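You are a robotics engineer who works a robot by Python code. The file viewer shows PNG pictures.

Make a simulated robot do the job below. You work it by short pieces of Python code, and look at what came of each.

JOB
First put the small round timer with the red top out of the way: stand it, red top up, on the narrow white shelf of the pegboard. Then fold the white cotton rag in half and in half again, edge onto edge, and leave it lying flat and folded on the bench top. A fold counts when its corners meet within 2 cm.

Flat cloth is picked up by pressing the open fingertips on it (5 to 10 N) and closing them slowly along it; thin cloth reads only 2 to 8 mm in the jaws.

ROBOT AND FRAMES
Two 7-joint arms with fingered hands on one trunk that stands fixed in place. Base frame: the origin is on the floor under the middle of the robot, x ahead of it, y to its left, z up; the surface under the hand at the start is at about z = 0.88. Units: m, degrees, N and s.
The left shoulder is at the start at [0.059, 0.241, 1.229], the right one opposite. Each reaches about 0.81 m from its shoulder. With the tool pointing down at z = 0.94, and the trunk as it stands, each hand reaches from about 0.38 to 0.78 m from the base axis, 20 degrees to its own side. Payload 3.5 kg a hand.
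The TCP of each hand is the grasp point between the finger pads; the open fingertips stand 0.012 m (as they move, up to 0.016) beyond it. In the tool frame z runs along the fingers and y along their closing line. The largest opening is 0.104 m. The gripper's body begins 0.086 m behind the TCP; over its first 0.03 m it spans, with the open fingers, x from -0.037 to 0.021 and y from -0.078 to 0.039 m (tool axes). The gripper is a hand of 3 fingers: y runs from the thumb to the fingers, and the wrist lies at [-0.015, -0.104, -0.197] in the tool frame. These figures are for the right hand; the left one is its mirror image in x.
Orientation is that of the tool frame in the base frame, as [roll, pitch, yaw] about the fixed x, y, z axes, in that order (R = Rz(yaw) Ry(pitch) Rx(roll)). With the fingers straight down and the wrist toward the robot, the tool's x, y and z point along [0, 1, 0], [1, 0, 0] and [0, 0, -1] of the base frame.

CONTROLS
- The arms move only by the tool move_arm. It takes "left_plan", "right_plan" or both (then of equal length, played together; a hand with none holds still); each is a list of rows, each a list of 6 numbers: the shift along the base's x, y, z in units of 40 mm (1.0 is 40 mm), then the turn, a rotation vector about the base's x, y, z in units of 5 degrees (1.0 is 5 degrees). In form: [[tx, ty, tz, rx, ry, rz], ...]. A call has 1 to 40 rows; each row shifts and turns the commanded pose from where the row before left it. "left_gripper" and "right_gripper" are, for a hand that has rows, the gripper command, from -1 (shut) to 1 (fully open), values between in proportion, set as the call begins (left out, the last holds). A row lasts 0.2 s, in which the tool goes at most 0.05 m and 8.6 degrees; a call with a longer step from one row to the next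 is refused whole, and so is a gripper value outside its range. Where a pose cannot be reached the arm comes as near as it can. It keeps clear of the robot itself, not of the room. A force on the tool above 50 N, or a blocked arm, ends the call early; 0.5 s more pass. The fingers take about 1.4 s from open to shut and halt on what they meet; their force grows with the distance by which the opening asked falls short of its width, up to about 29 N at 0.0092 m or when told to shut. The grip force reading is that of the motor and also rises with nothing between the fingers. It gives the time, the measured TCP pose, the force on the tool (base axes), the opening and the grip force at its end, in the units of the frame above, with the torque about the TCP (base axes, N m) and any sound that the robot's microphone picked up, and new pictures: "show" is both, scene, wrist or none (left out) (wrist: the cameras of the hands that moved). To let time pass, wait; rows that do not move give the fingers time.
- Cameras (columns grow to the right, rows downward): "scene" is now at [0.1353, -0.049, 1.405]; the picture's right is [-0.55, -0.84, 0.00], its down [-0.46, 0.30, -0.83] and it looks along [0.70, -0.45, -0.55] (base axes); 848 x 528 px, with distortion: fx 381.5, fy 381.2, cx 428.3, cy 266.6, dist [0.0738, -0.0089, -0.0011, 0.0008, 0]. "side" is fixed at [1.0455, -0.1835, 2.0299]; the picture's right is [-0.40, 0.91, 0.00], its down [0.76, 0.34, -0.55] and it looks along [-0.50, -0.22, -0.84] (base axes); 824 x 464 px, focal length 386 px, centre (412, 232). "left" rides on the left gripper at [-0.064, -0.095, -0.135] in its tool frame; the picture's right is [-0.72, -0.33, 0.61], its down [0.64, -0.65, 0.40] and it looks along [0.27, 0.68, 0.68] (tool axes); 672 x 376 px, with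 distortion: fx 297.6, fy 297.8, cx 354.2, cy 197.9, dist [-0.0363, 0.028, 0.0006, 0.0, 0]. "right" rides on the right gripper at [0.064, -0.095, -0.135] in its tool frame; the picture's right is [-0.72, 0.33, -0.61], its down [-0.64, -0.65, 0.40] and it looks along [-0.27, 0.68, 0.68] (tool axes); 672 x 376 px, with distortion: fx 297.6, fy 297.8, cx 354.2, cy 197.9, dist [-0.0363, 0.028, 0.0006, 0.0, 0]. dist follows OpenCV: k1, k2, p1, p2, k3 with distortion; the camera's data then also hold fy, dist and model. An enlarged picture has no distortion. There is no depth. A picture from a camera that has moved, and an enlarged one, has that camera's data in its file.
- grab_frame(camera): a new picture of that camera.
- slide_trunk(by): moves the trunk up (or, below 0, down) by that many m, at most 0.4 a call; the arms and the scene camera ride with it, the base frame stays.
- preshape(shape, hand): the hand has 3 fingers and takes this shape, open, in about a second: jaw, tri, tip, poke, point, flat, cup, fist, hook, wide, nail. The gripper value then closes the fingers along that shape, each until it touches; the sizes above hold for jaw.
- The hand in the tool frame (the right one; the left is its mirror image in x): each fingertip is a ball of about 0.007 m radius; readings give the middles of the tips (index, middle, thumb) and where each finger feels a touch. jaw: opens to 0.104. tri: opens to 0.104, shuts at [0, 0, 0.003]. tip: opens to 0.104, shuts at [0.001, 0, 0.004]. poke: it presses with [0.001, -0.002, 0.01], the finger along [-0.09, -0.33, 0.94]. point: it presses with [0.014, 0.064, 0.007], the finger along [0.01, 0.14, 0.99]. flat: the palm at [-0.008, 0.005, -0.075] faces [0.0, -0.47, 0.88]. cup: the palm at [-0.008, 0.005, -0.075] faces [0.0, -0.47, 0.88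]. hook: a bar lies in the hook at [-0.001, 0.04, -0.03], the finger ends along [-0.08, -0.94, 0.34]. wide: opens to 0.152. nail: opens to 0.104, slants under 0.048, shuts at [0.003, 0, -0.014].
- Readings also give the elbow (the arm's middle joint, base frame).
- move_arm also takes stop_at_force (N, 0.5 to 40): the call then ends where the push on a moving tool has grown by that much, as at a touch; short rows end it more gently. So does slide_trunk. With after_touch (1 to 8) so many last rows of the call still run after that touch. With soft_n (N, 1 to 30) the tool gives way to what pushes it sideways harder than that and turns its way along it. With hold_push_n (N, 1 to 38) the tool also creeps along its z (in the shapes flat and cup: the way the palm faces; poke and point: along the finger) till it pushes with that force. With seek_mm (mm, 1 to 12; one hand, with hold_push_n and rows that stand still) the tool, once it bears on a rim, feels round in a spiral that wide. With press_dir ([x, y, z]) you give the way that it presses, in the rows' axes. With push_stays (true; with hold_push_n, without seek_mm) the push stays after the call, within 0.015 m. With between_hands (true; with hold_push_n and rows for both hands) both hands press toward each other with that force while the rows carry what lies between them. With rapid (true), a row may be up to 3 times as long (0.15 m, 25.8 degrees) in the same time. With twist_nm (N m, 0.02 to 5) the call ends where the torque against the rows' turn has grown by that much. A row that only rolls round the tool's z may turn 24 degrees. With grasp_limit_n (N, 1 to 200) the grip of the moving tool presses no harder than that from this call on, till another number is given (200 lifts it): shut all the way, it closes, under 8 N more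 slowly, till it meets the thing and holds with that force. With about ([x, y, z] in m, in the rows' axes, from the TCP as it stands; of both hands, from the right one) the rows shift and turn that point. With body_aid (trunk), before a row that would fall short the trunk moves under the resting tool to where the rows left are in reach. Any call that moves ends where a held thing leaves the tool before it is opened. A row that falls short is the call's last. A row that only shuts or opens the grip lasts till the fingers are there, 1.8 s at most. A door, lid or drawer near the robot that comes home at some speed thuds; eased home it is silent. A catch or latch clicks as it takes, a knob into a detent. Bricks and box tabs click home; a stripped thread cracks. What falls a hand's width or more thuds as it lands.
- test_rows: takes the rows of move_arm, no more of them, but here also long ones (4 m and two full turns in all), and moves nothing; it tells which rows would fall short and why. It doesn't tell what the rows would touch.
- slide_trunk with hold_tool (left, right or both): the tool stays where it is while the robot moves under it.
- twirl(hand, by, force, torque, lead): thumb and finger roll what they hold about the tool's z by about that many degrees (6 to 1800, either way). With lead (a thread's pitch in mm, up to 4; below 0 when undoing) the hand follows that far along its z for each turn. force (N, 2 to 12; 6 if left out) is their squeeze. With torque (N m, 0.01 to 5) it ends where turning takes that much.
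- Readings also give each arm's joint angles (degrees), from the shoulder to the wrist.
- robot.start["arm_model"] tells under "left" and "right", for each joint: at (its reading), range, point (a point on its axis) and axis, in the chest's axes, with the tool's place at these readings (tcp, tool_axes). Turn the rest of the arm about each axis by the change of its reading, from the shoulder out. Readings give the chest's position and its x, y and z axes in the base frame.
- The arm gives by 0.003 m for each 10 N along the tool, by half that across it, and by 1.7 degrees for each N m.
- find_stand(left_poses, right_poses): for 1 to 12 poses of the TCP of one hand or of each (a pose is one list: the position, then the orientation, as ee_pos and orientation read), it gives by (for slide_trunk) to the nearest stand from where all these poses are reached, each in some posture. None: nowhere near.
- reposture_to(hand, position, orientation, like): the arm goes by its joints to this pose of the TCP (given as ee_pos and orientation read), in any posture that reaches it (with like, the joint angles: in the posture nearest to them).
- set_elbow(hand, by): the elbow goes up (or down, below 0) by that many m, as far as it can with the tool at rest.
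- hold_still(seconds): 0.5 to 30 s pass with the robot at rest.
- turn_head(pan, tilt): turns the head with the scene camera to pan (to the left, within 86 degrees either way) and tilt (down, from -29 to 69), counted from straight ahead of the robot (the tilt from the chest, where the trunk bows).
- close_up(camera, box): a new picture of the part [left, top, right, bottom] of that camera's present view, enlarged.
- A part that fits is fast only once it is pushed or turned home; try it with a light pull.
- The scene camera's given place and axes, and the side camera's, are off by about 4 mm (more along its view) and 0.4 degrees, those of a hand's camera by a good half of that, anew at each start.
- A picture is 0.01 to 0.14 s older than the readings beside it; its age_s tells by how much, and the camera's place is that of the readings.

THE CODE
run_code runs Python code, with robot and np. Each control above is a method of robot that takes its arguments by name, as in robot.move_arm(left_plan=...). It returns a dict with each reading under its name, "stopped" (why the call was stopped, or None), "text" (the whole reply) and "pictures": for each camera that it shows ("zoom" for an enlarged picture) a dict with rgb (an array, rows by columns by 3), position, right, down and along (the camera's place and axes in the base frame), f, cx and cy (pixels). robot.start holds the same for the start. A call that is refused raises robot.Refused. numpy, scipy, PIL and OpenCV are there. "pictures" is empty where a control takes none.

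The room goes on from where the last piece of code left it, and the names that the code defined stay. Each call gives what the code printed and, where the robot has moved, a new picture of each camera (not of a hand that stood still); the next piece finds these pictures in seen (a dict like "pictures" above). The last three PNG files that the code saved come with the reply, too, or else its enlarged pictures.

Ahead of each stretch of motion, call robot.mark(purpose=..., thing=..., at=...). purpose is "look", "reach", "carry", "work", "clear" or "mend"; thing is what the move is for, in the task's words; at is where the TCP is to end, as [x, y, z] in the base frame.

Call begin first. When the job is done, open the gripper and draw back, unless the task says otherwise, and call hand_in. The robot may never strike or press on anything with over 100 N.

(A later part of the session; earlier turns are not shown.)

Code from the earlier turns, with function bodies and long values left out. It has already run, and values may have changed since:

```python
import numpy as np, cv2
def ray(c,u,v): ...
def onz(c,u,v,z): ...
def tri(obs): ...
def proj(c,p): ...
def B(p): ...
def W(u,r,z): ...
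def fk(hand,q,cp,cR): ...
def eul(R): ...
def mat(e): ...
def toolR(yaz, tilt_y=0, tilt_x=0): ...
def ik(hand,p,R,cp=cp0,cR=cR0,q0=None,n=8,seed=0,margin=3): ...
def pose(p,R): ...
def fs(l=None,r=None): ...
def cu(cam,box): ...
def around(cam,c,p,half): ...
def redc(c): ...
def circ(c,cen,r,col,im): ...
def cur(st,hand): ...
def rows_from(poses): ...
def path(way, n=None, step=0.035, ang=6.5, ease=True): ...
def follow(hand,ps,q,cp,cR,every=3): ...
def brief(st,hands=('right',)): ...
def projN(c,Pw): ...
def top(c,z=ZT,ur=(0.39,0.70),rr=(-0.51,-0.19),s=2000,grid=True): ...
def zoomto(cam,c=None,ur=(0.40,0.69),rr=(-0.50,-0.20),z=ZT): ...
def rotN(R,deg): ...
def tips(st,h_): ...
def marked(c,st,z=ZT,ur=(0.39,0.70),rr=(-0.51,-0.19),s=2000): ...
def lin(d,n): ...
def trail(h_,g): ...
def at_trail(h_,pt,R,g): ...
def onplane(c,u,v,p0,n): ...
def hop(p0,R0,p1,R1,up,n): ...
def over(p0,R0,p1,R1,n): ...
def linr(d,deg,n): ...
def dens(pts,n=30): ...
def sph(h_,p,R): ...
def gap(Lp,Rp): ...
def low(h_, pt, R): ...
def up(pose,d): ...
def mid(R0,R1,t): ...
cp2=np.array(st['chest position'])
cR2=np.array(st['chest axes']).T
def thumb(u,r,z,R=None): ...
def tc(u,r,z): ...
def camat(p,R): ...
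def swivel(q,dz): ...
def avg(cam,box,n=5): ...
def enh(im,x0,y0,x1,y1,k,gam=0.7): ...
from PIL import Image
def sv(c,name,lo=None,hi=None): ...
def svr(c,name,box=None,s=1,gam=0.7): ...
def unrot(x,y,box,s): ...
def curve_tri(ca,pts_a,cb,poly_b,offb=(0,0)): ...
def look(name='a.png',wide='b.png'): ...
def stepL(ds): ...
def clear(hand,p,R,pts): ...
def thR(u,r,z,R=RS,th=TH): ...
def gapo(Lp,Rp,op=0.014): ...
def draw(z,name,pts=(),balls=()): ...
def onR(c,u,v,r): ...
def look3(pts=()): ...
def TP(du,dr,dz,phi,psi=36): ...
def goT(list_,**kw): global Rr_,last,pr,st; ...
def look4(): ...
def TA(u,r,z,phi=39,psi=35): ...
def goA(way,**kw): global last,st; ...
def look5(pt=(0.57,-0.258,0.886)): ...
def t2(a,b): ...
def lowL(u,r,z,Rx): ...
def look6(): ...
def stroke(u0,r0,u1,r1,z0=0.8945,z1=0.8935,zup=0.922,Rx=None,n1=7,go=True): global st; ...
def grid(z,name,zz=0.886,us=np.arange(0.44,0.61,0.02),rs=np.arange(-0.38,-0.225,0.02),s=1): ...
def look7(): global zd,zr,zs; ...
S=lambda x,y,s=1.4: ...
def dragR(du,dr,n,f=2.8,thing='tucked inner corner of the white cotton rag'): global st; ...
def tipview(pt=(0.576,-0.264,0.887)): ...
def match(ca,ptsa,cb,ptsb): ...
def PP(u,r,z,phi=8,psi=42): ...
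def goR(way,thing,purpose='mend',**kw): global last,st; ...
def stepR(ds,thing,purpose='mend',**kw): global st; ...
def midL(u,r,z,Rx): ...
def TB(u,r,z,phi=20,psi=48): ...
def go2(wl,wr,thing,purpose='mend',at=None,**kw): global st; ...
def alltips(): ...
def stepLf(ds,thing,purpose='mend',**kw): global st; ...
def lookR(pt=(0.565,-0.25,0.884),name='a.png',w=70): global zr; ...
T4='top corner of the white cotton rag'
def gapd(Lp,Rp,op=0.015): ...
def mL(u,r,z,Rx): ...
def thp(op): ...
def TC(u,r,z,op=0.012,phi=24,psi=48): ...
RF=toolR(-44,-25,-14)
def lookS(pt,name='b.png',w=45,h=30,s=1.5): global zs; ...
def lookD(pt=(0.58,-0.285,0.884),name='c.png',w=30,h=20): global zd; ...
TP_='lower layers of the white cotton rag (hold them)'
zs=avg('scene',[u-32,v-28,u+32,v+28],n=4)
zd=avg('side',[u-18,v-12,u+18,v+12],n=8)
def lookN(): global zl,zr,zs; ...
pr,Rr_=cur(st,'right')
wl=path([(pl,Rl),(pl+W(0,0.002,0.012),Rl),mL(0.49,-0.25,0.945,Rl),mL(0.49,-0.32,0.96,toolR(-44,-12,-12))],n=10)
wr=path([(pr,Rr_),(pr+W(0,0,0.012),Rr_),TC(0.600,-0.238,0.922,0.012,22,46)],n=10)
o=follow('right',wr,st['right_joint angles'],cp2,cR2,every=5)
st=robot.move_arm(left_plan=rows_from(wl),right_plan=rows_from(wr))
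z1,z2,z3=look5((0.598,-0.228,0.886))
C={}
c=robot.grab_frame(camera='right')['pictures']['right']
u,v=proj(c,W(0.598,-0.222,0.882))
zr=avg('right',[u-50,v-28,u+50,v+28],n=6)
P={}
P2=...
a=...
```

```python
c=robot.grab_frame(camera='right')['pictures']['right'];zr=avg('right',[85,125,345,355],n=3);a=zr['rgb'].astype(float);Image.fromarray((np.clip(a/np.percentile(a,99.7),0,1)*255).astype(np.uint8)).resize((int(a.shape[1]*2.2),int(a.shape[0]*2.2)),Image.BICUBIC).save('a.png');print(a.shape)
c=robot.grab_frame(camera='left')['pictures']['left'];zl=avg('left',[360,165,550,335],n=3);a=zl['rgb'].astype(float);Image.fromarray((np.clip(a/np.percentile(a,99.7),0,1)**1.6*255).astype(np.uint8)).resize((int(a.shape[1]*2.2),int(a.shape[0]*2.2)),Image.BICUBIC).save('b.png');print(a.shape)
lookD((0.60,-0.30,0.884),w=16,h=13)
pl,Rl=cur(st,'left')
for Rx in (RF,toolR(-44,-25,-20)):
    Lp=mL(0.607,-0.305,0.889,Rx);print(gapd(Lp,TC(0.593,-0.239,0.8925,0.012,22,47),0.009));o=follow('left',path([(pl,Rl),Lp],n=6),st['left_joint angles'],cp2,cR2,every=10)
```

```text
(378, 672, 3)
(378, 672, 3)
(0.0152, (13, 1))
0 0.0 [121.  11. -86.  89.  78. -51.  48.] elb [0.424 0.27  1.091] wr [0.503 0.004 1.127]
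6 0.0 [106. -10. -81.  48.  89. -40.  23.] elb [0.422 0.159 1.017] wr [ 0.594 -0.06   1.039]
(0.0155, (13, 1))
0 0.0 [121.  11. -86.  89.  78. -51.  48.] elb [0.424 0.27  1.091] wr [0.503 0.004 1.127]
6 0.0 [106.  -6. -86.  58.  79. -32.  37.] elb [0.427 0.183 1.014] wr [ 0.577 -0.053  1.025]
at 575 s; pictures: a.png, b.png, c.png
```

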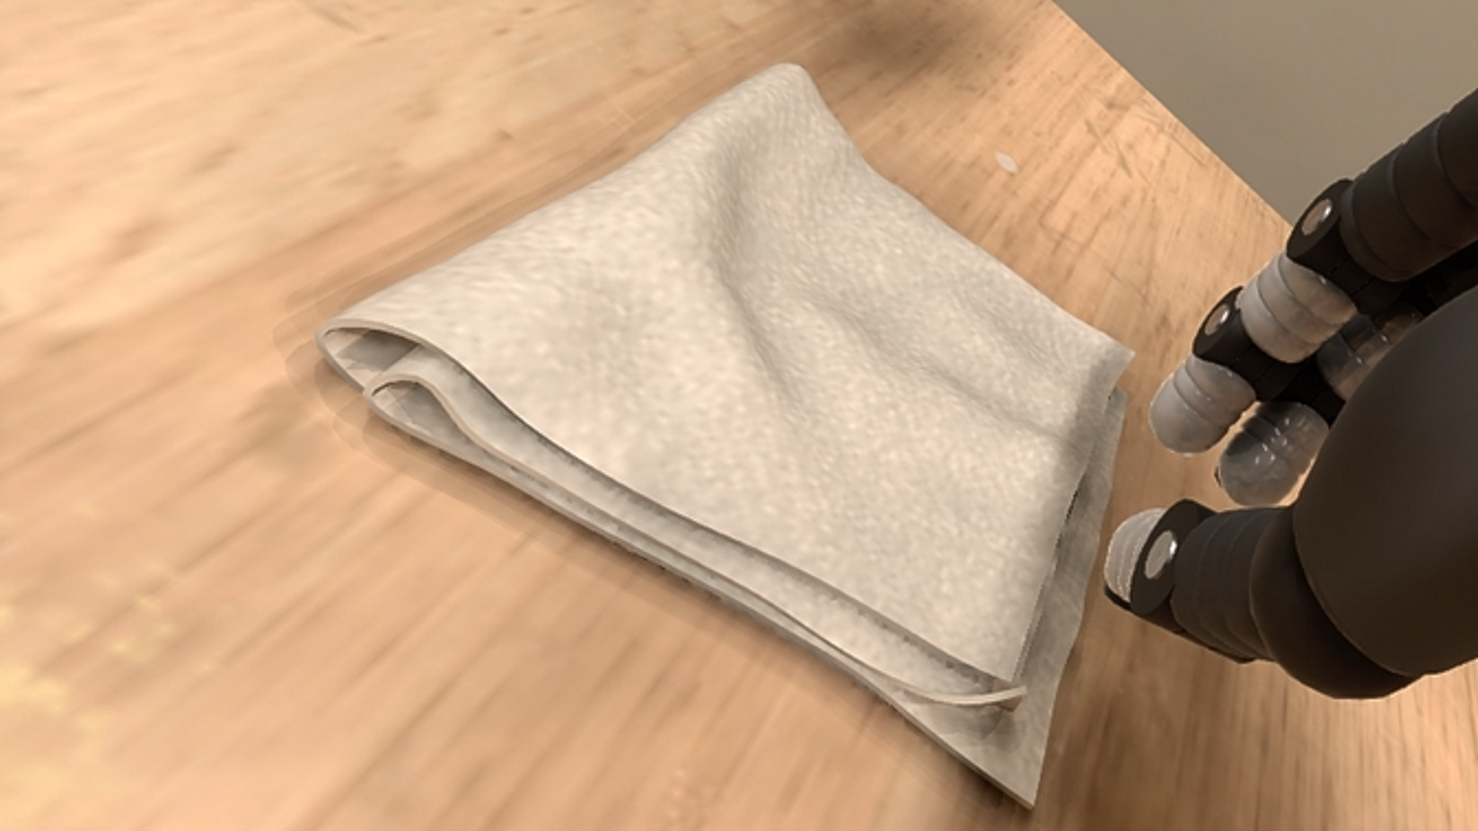

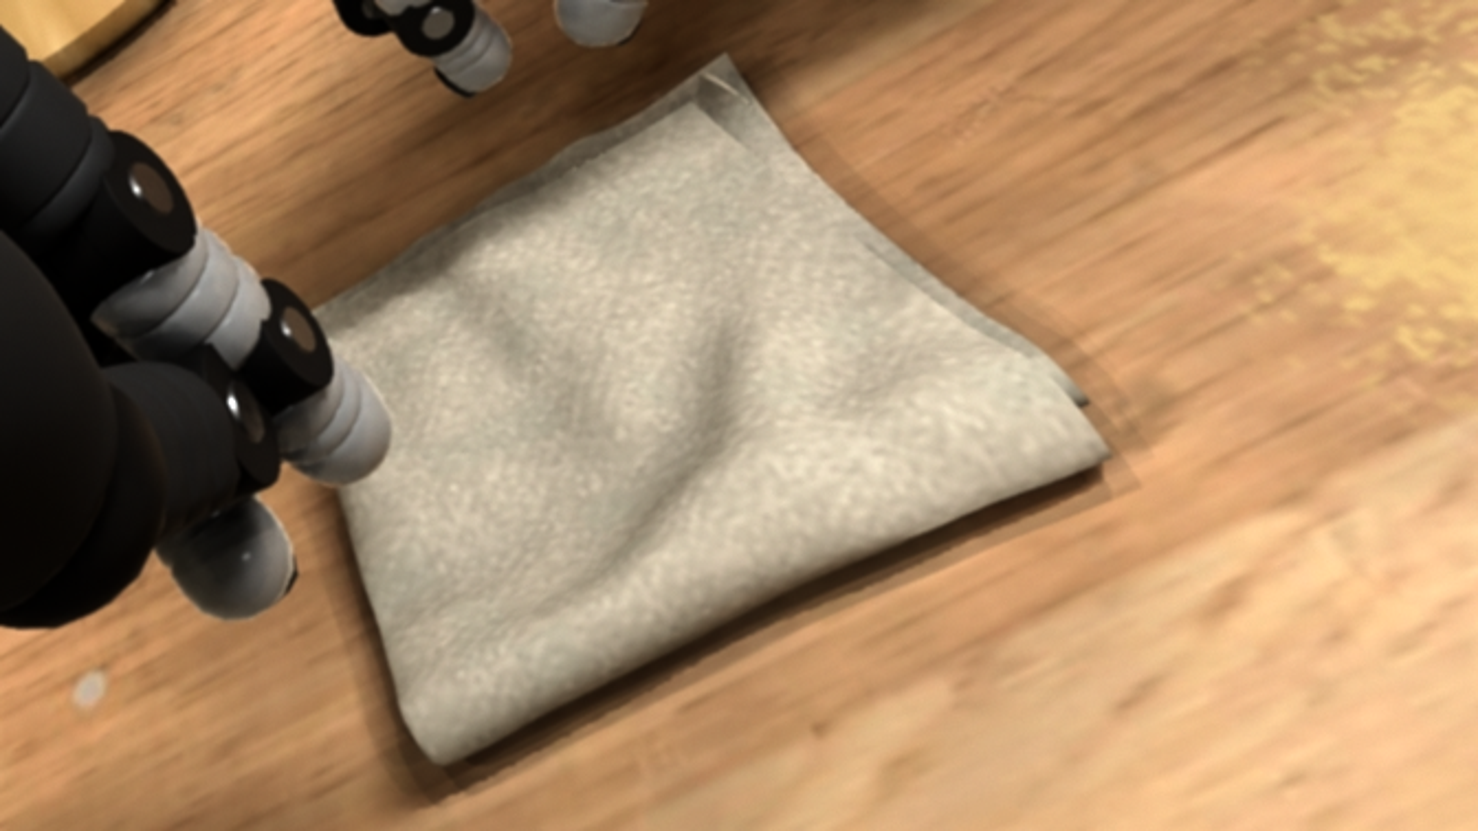

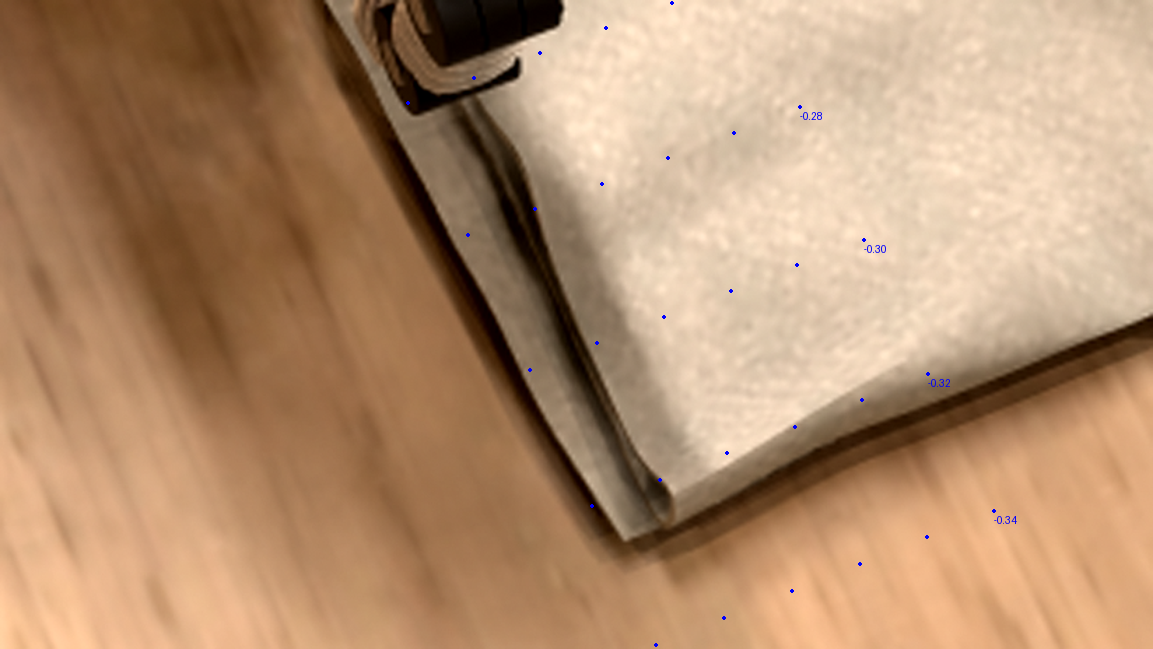

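```python
p,r=tri([(zr,790/2.2,65/2.2),(zs,175/1.6,535/1.6)]);print('left nose top',B(p),r)
p,r=tri([(zr,385/2.2,322/2.2),(zs,972/1.6,690/1.6)]);print('right nose top',B(p),r)
RF2=toolR(-44,-25,-17)
pr,Rr_=cur(st,'right')
wl=path([(pl,Rl),mL(0.55,-0.325,0.94,mid(Rl,RF2,0.7)),mL(0.60,-0.308,0.915,RF2),mL(0.606,-0.303,0.899,RF2)],n=9)
wr=path([(pr,Rr_),TC(0.595,-0.240,0.909,0.012,22,47),TC(0.5925,-0.2395,0.900,0.012,22,47)],n=9)
print([gapd(a,b,0.009)[0] for a,b in zip(wl,wr)])
robot.mark(purpose='mend',thing=T4,at=[float(x) for x in wr[-1][0]])
st=robot.move_arm(left_plan=rows_from(wl),right_plan=rows_from(wr));brief(st,('left','right'));alltips()
def lookF():
    global zl
    lookS((0.595,-0.275,0.884),w=60,h=30,s=1.6)
    c=robot.grab_frame(camera='left')['pictures']['left'];u,v=proj(c,W(0.60,-0.30,0.886))
    zl=avg('left',[u-50,v-28,u+50,v+28],n=4);grid(zl,'c.png',zz=0.8825,us=np.arange(0.59,0.625,0.01),rs=np.arange(-0.32,-0.265,0.02),s=2)
    lookR((0.597,-0.228,0.884),w=55)
lookF()
```

```text
left nose top [ 0.5002 -0.325   0.8958] [0.0017, 0.0017]
right nose top [ 0.5005 -0.2179  0.8911] [0.0002, 0.0002]
[0.0616, 0.0567, 0.0461, 0.0335, 0.0243, 0.0184, 0.0122, 0.006, 0.0091, 0.0118]
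t 577.3 stopped None
left {'ee_pos': [0.6423, -0.2222, 0.9029], 'orientation': [163.2, 24.6, 46.3], 'ft_force': [0.1, -0.5, -0.8], 'grip_width': 0.0, 'gripper_force': 7.9, 'fingertips': [[-0.0055, 0.0021, 0.0052], [0.0103, -0.008, -0.0019], [0.0023, 0.0087, -0.0031]], 'joint angles': [105.7, -7.9, -82.9, 53.2, 84.0, -37.2, 29.6], 'elbow': [0.4211, 0.1709, 1.0195]}
right {'ee_pos': [0.5967, -0.2414, 0.9075], 'orientation': [158.3, 0.0, 136.9], 'ft_force': [-0.4, -0.2, -0.1], 'grip_width': 0.0108, 'gripper_force': 0.1, 'fingertips': [[0.0054, 0.0121, 0.0038], [-0.011, 0.0125, 0.0037], [0.0, -0.0139, 0.0031]], 'joint angles': [133.9, 69.9, -117.1, 107.9, -61.8, 28.5, 155.8], 'elbow': [0.2479, -0.5159, 1.071]}
left [array([ 0.615 , -0.2903,  0.9012]), array([ 0.6029, -0.306 ,  0.8982]), array([ 0.6186, -0.3016,  0.9069])]
right [array([ 0.5868, -0.2637,  0.9084]), array([ 0.6032, -0.2646,  0.9087]), array([ 0.593 , -0.2395,  0.8995])]
at 581 s; pictures: scene, right, left, side, b.png, c.png, a.png
```

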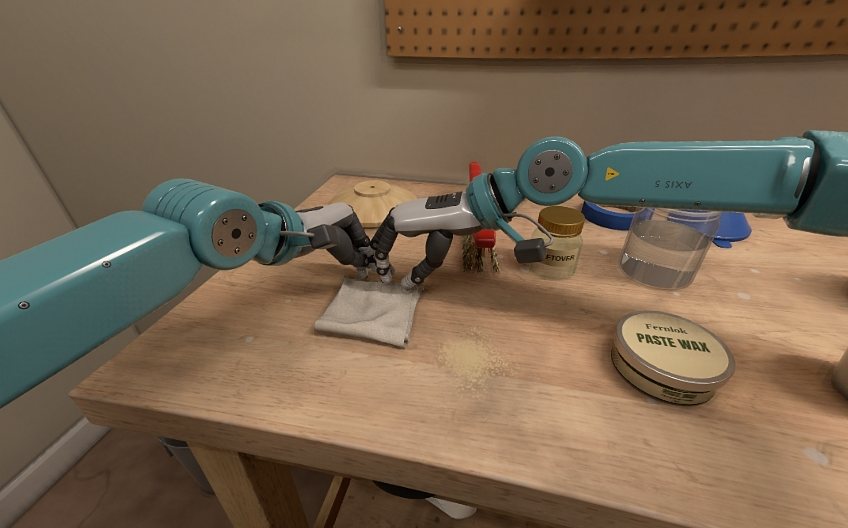

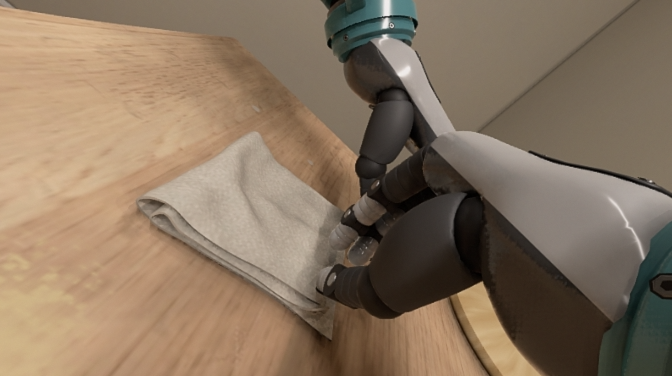

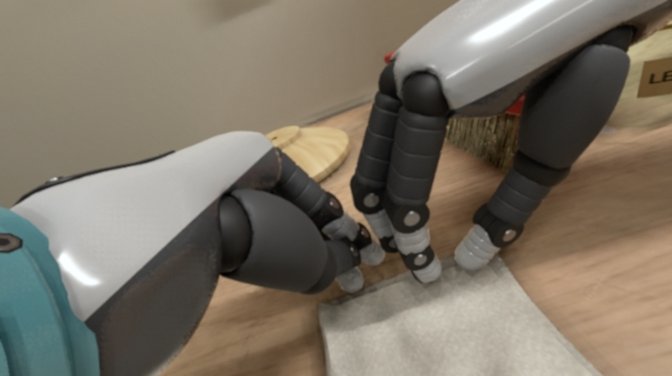

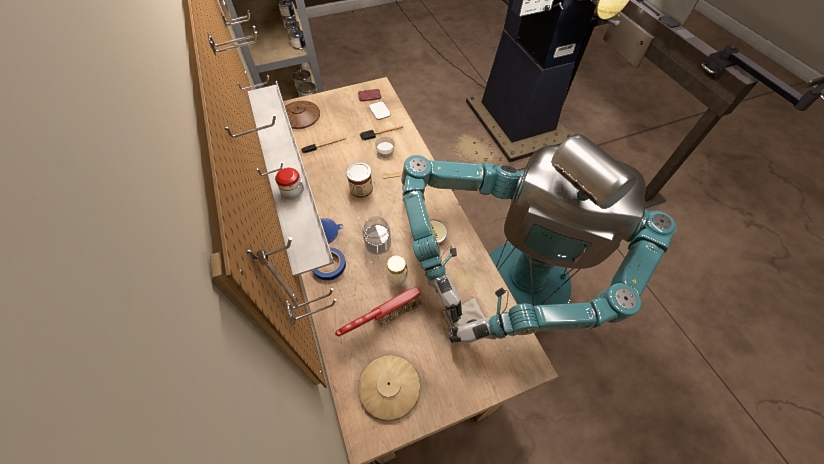

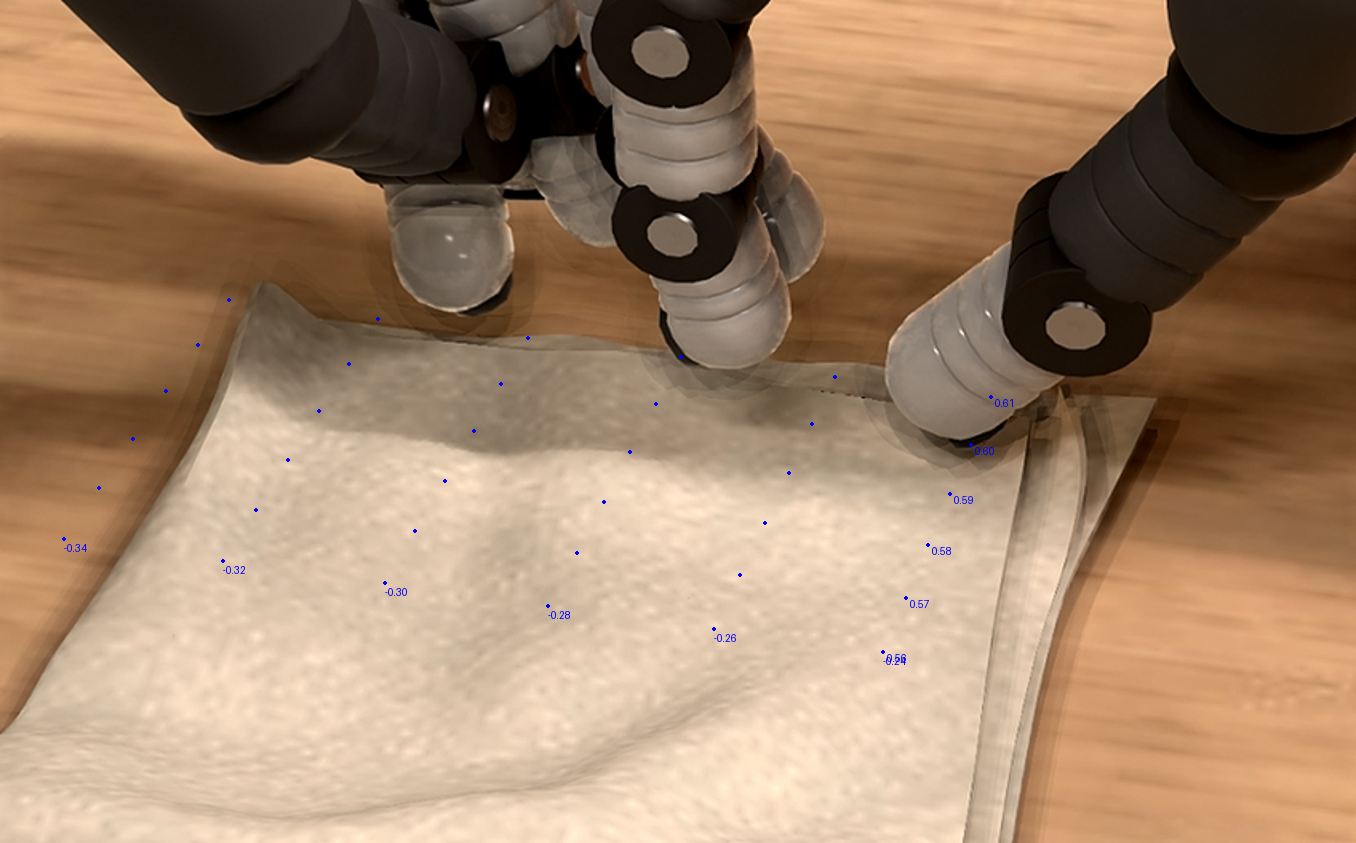

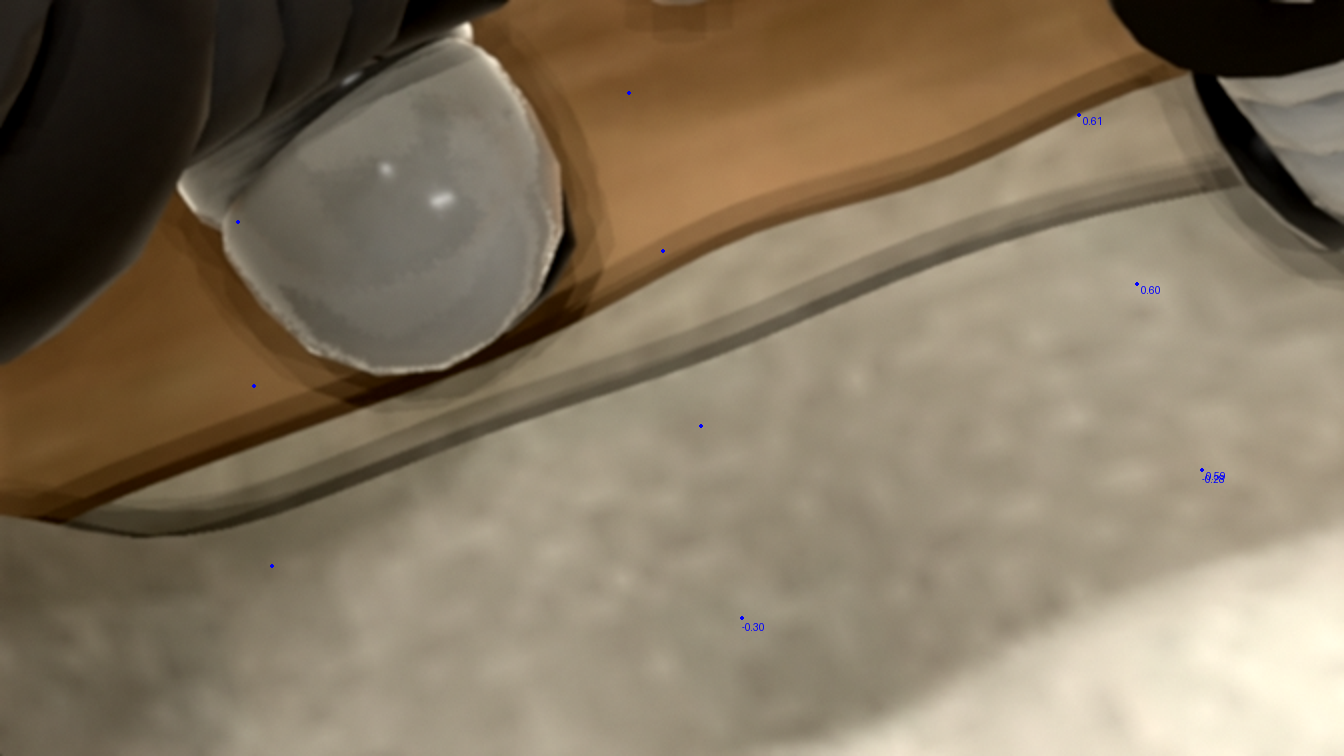

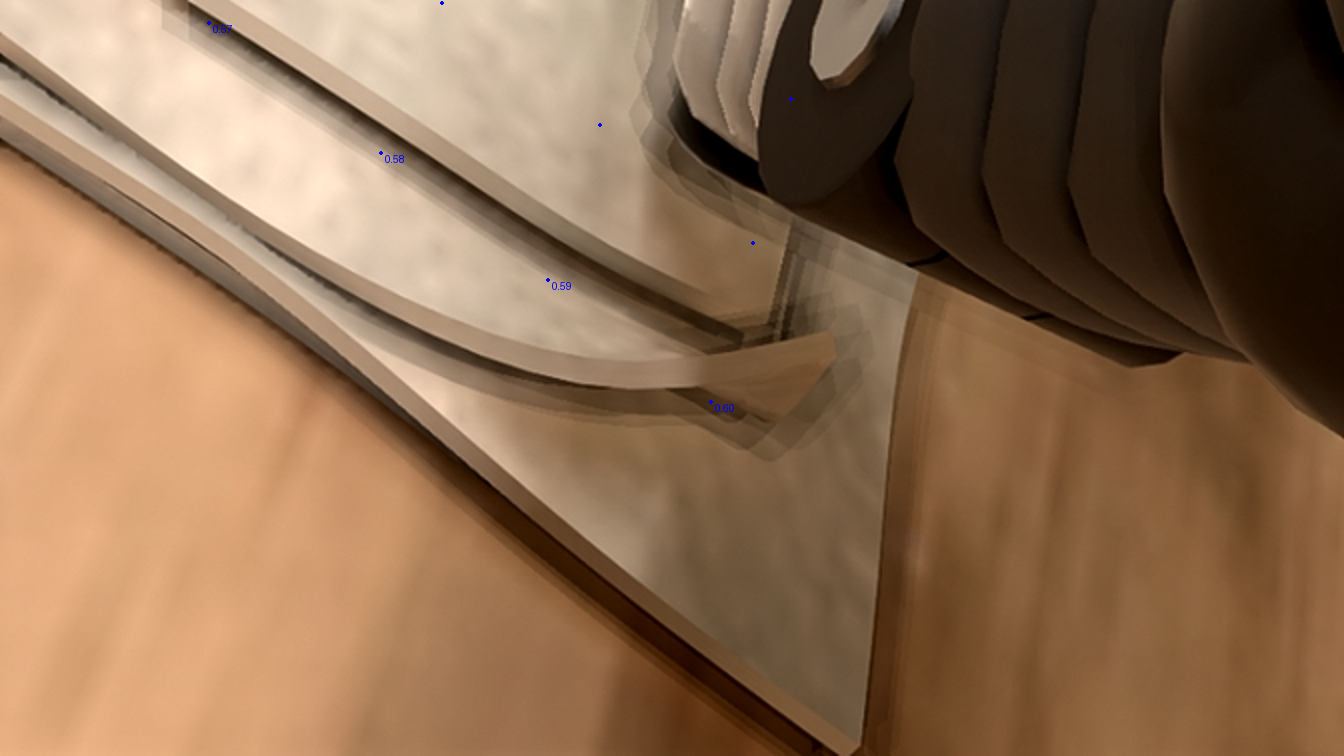

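```python
print('ball',B(onz(zl,394/2,205/2,0.897)),B(onz(zs,452/1.6,252/1.6,0.897)))
print('l2',[B(onz(zl,a/2,b/2,0.8825)) for a,b in [(300,425),(450,370),(600,305)]])
print('l4',[B(onz(zl,a/2,b/2,0.8865)) for a,b in [(350,480),(500,425),(650,375)]])
print('thumb',B(onz(zs,952/1.6,375/1.6,0.898)))
```

```text
ball [ 0.6041 -0.3088  0.897 ] [ 0.6063 -0.3073  0.897 ]
l2 [array([ 0.607 , -0.318 ,  0.8825]), array([ 0.6073, -0.3107,  0.8825]), array([ 0.6082, -0.3034,  0.8825])]
l4 [array([ 0.5998, -0.3149,  0.8865]), array([ 0.6001, -0.308 ,  0.8865]), array([ 0.6001, -0.3011,  0.8865])]
thumb [ 0.593 -0.24   0.898]
at 581 s; pictures: none, as the robot has not moved
```

```python
stepLf([(0.001,0.002,-0.004),(0.0003,0,-0.004)],TP_)
stepLf([(0,0,0)]*5,TP_,hold_push_n=5,press_dir=[0,0,-1],push_stays=True)
stepR([(0,-0.0005,-0.003),(0,0,-0.003)],T4)
stepR([(0,0,0)]*3+[(0.0002,0.0016,0)]*5,T4,hold_push_n=3.2,press_dir=[0,0,-1])
print(st['left_ft_force']);lookF()
```

```text
t 581.8 stopped None
left {'ee_pos': [0.6425, -0.226, 0.894], 'orientation': [163.2, 24.7, 46.3], 'ft_force': [0.7, 1.0, 2.2], 'grip_width': 0.0, 'gripper_force': 8.2, 'fingertips': [[-0.0067, 0.0003, 0.0038], [0.01, -0.0069, -0.0015], [0.0019, 0.009, -0.0011]], 'joint angles': [104.9, -8.5, -83.2, 52.6, 83.4, -36.5, 29.6], 'elbow': [0.4251, 0.1664, 1.0189]}
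left [array([ 0.6157, -0.287 ,  0.8936]), array([ 0.6069, -0.3032,  0.8893]), array([ 0.6223, -0.298 ,  0.8965])]
right [array([ 0.5867, -0.2638,  0.9084]), array([ 0.6031, -0.2646,  0.9087]), array([ 0.5929, -0.2395,  0.8995])]
t 583.0 stopped None
left {'ee_pos': [0.6422, -0.2257, 0.8944], 'orientation': [163.2, 24.6, 46.3], 'ft_force': [0.7, -0.1, 5.5], 'mean force': [0.45, -0.23, 4.19], 'grip_width': 0.0, 'gripper_force': 8.0, 'fingertips': [[-0.0082, 0.0008, 0.004], [0.0093, -0.0088, -0.0002], [0.0008, 0.0092, -0.0014]], 'joint angles': [104.8, -8.4, -83.2, 52.8, 83.2, -36.5, 29.6], 'elbow': [0.4259, 0.1713, 1.0158]}
left [array([ 0.6158, -0.2856,  0.8945]), array([ 0.605 , -0.3018,  0.8884]), array([ 0.622 , -0.2971,  0.8977])]
right [array([ 0.5865, -0.2636,  0.9084]), array([ 0.6028, -0.2645,  0.9087]), array([ 0.5927, -0.2394,  0.8995])]
t 583.8 stopped None
right {'ee_pos': [0.5961, -0.2411, 0.9019], 'orientation': [158.4, 0.0, 136.9], 'ft_force': [-0.2, -0.4, -0.6], 'grip_width': 0.0108, 'gripper_force': 0.0, 'fingertips': [[0.0054, 0.0121, 0.0038], [-0.011, 0.0125, 0.0037], [0.0, -0.0139, 0.0031]], 'joint angles': [133.2, 70.0, -117.3, 108.2, -62.1, 27.8, 155.6], 'elbow': [0.2488, -0.5199, 1.0716]}
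tcp [ 0.592  -0.251   0.9019] tips [array([ 0.5862, -0.2635,  0.9028]), array([ 0.6026, -0.2644,  0.9031]), array([ 0.5924, -0.2392,  0.8939])]
t 585.9 stopped None
right {'ee_pos': [0.5915, -0.2474, 0.8987], 'orientation': [158.3, 0.1, 137.0], 'ft_force': [0.5, 1.2, 3.1], 'grip_width': 0.013, 'gripper_force': 0.1, 'fingertips': [[0.0054, 0.0121, 0.0038], [-0.011, 0.0125, 0.0037], [0.0006, -0.0118, 0.0026]], 'joint angles': [132.7, 71.5, -117.1, 108.8, -61.9, 28.0, 154.3], 'elbow': [0.2418, -0.5188, 1.0675]}
tcp [ 0.5932 -0.2433  0.8987] tips [array([ 0.5874, -0.2558,  0.8996]), array([ 0.6037, -0.2567,  0.8999]), array([ 0.593 , -0.2333,  0.8919])]
[-0.4, -1.1, 4.7]
at 589 s; pictures: scene, right, left, side, b.png, c.png, a.png
```

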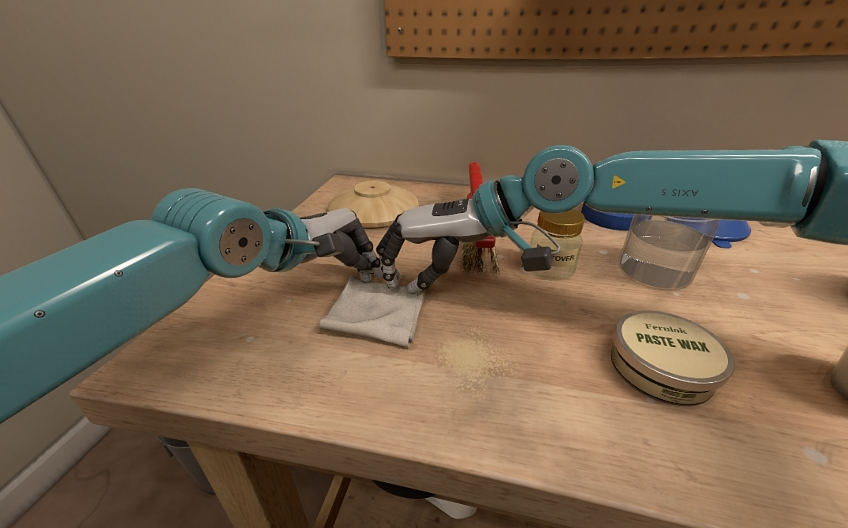

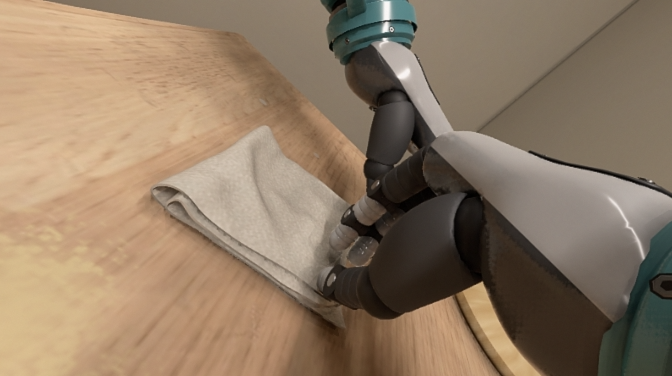

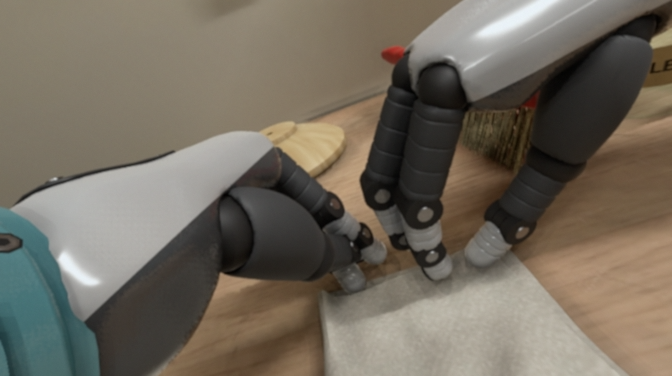

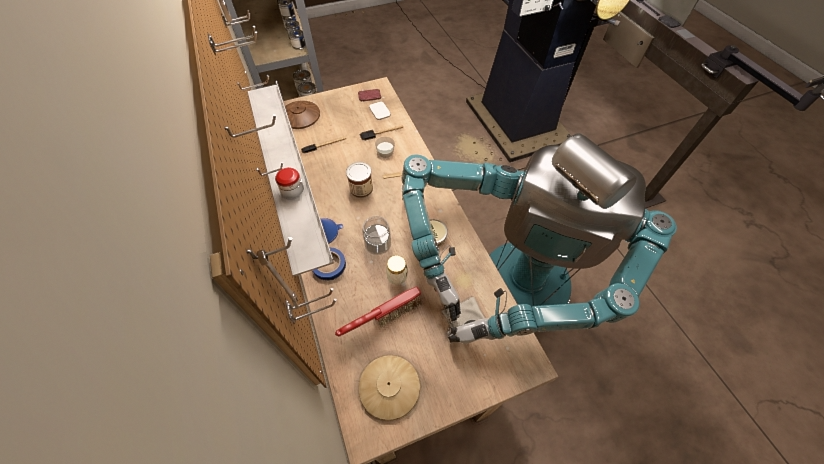

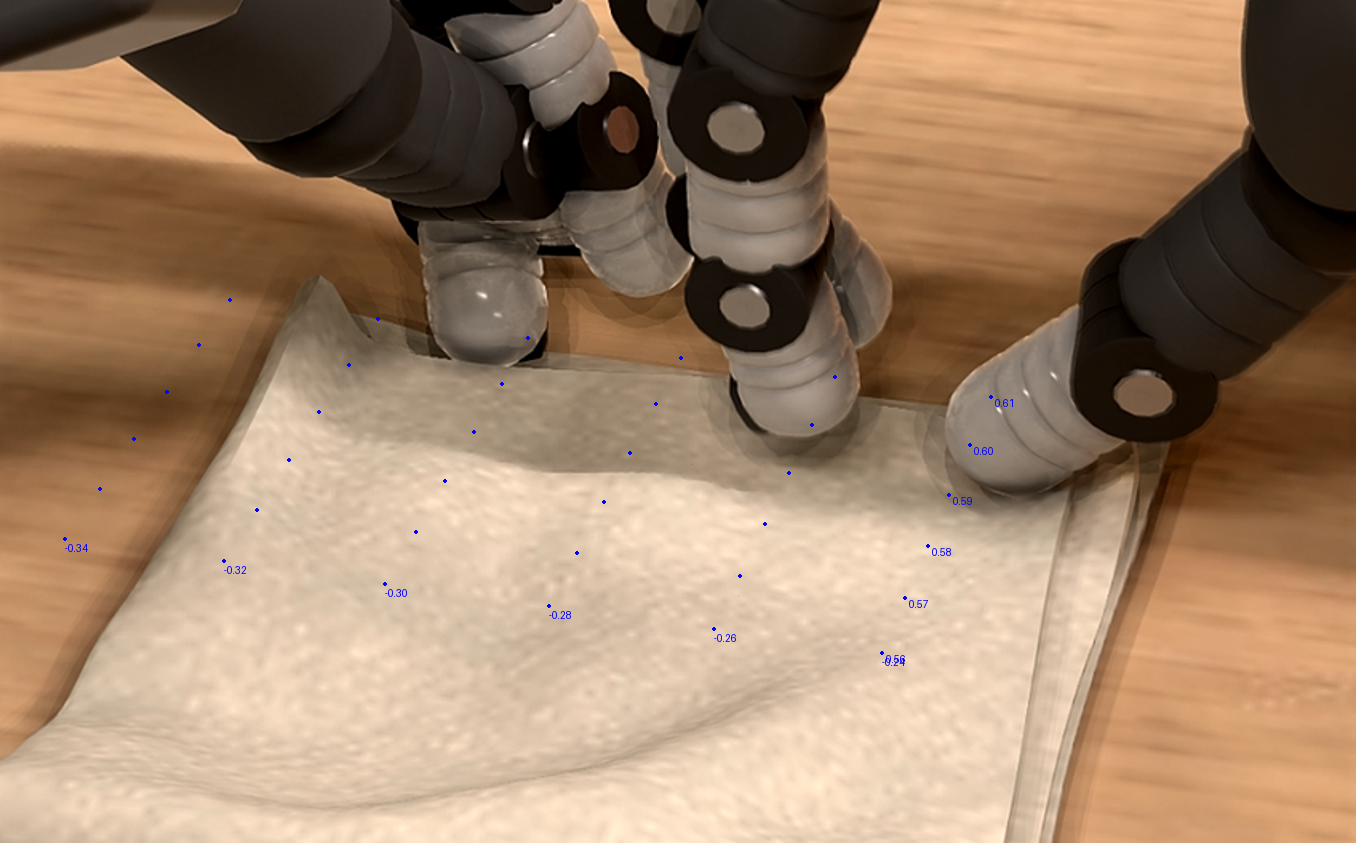

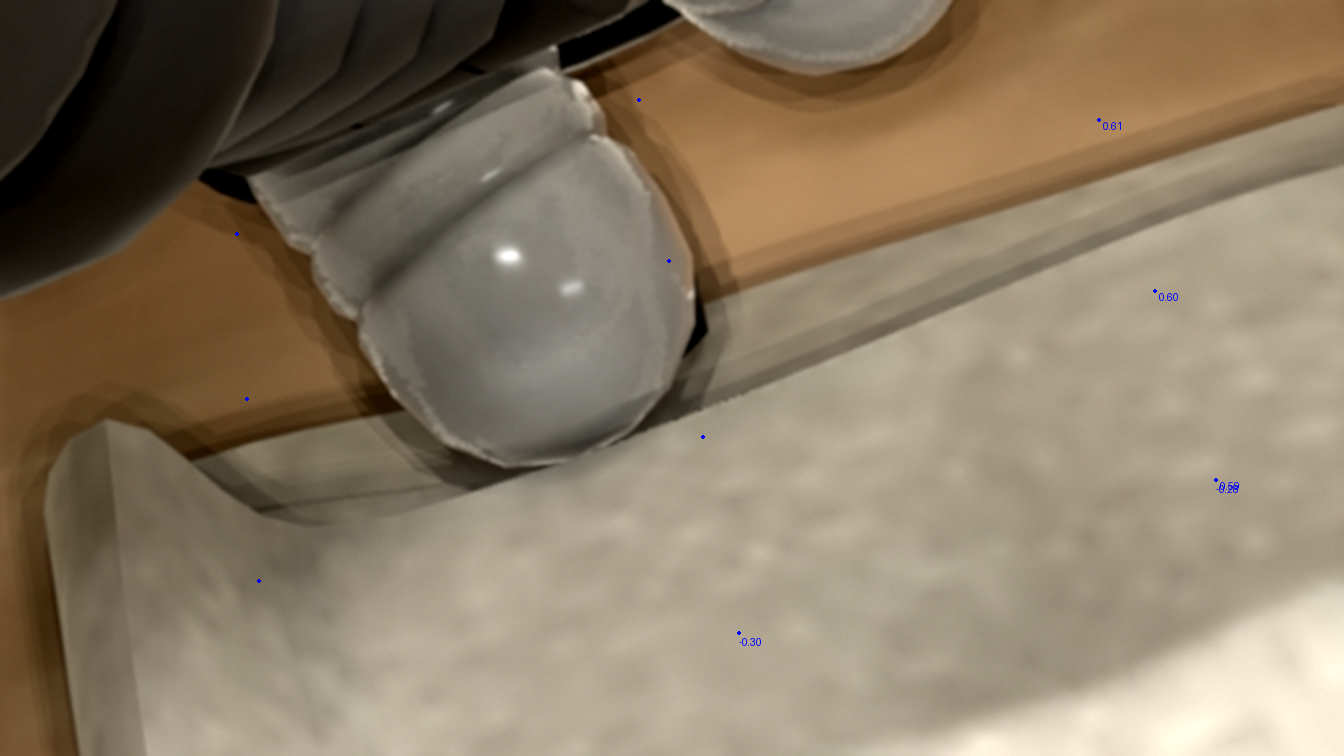

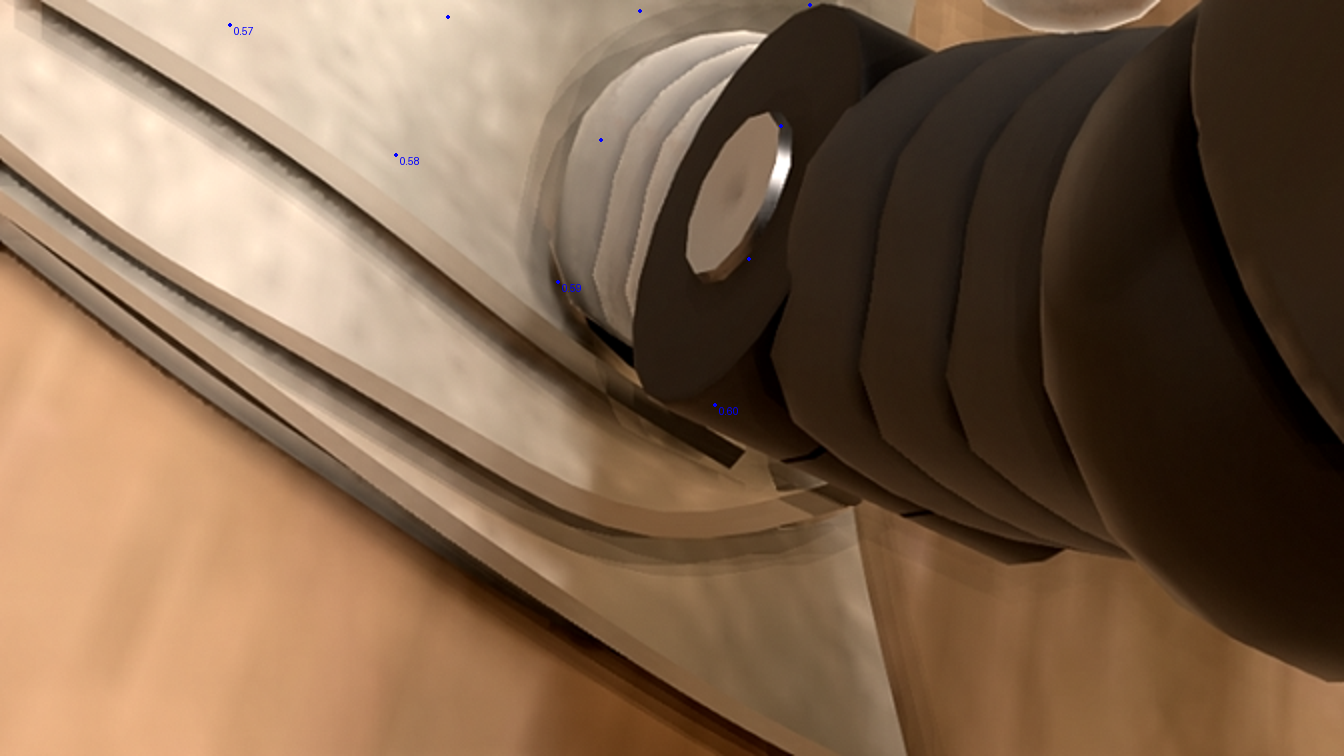

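```python
stepR([(0.0003,0.0015,0)]*4,T4,hold_push_n=3.2,press_dir=[0,0,-1])
print(st['left_ft_force']);lookF()
```

```text
t 590.9 stopped None
right {'ee_pos': [0.5871, -0.2522, 0.9016], 'orientation': [158.3, 0.1, 137.0], 'ft_force': [0.5, 1.0, 5.0], 'grip_width': 0.0107, 'gripper_force': 0.0, 'fingertips': [[0.0054, 0.0121, 0.0038], [-0.011, 0.0125, 0.0037], [0.001, -0.0137, 0.004]], 'joint angles': [132.9, 72.6, -116.6, 108.9, -61.3, 29.1, 153.5], 'elbow': [0.2383, -0.5199, 1.064]}
tcp [ 0.5935 -0.2368  0.9016] tips [array([ 0.5876, -0.2493,  0.9025]), array([ 0.604 , -0.2502,  0.9028]), array([ 0.5929, -0.2255,  0.8928])]
[0.0, -1.6, 4.4]
at 594 s; pictures: scene, right, side, b.png, c.png, a.png
```

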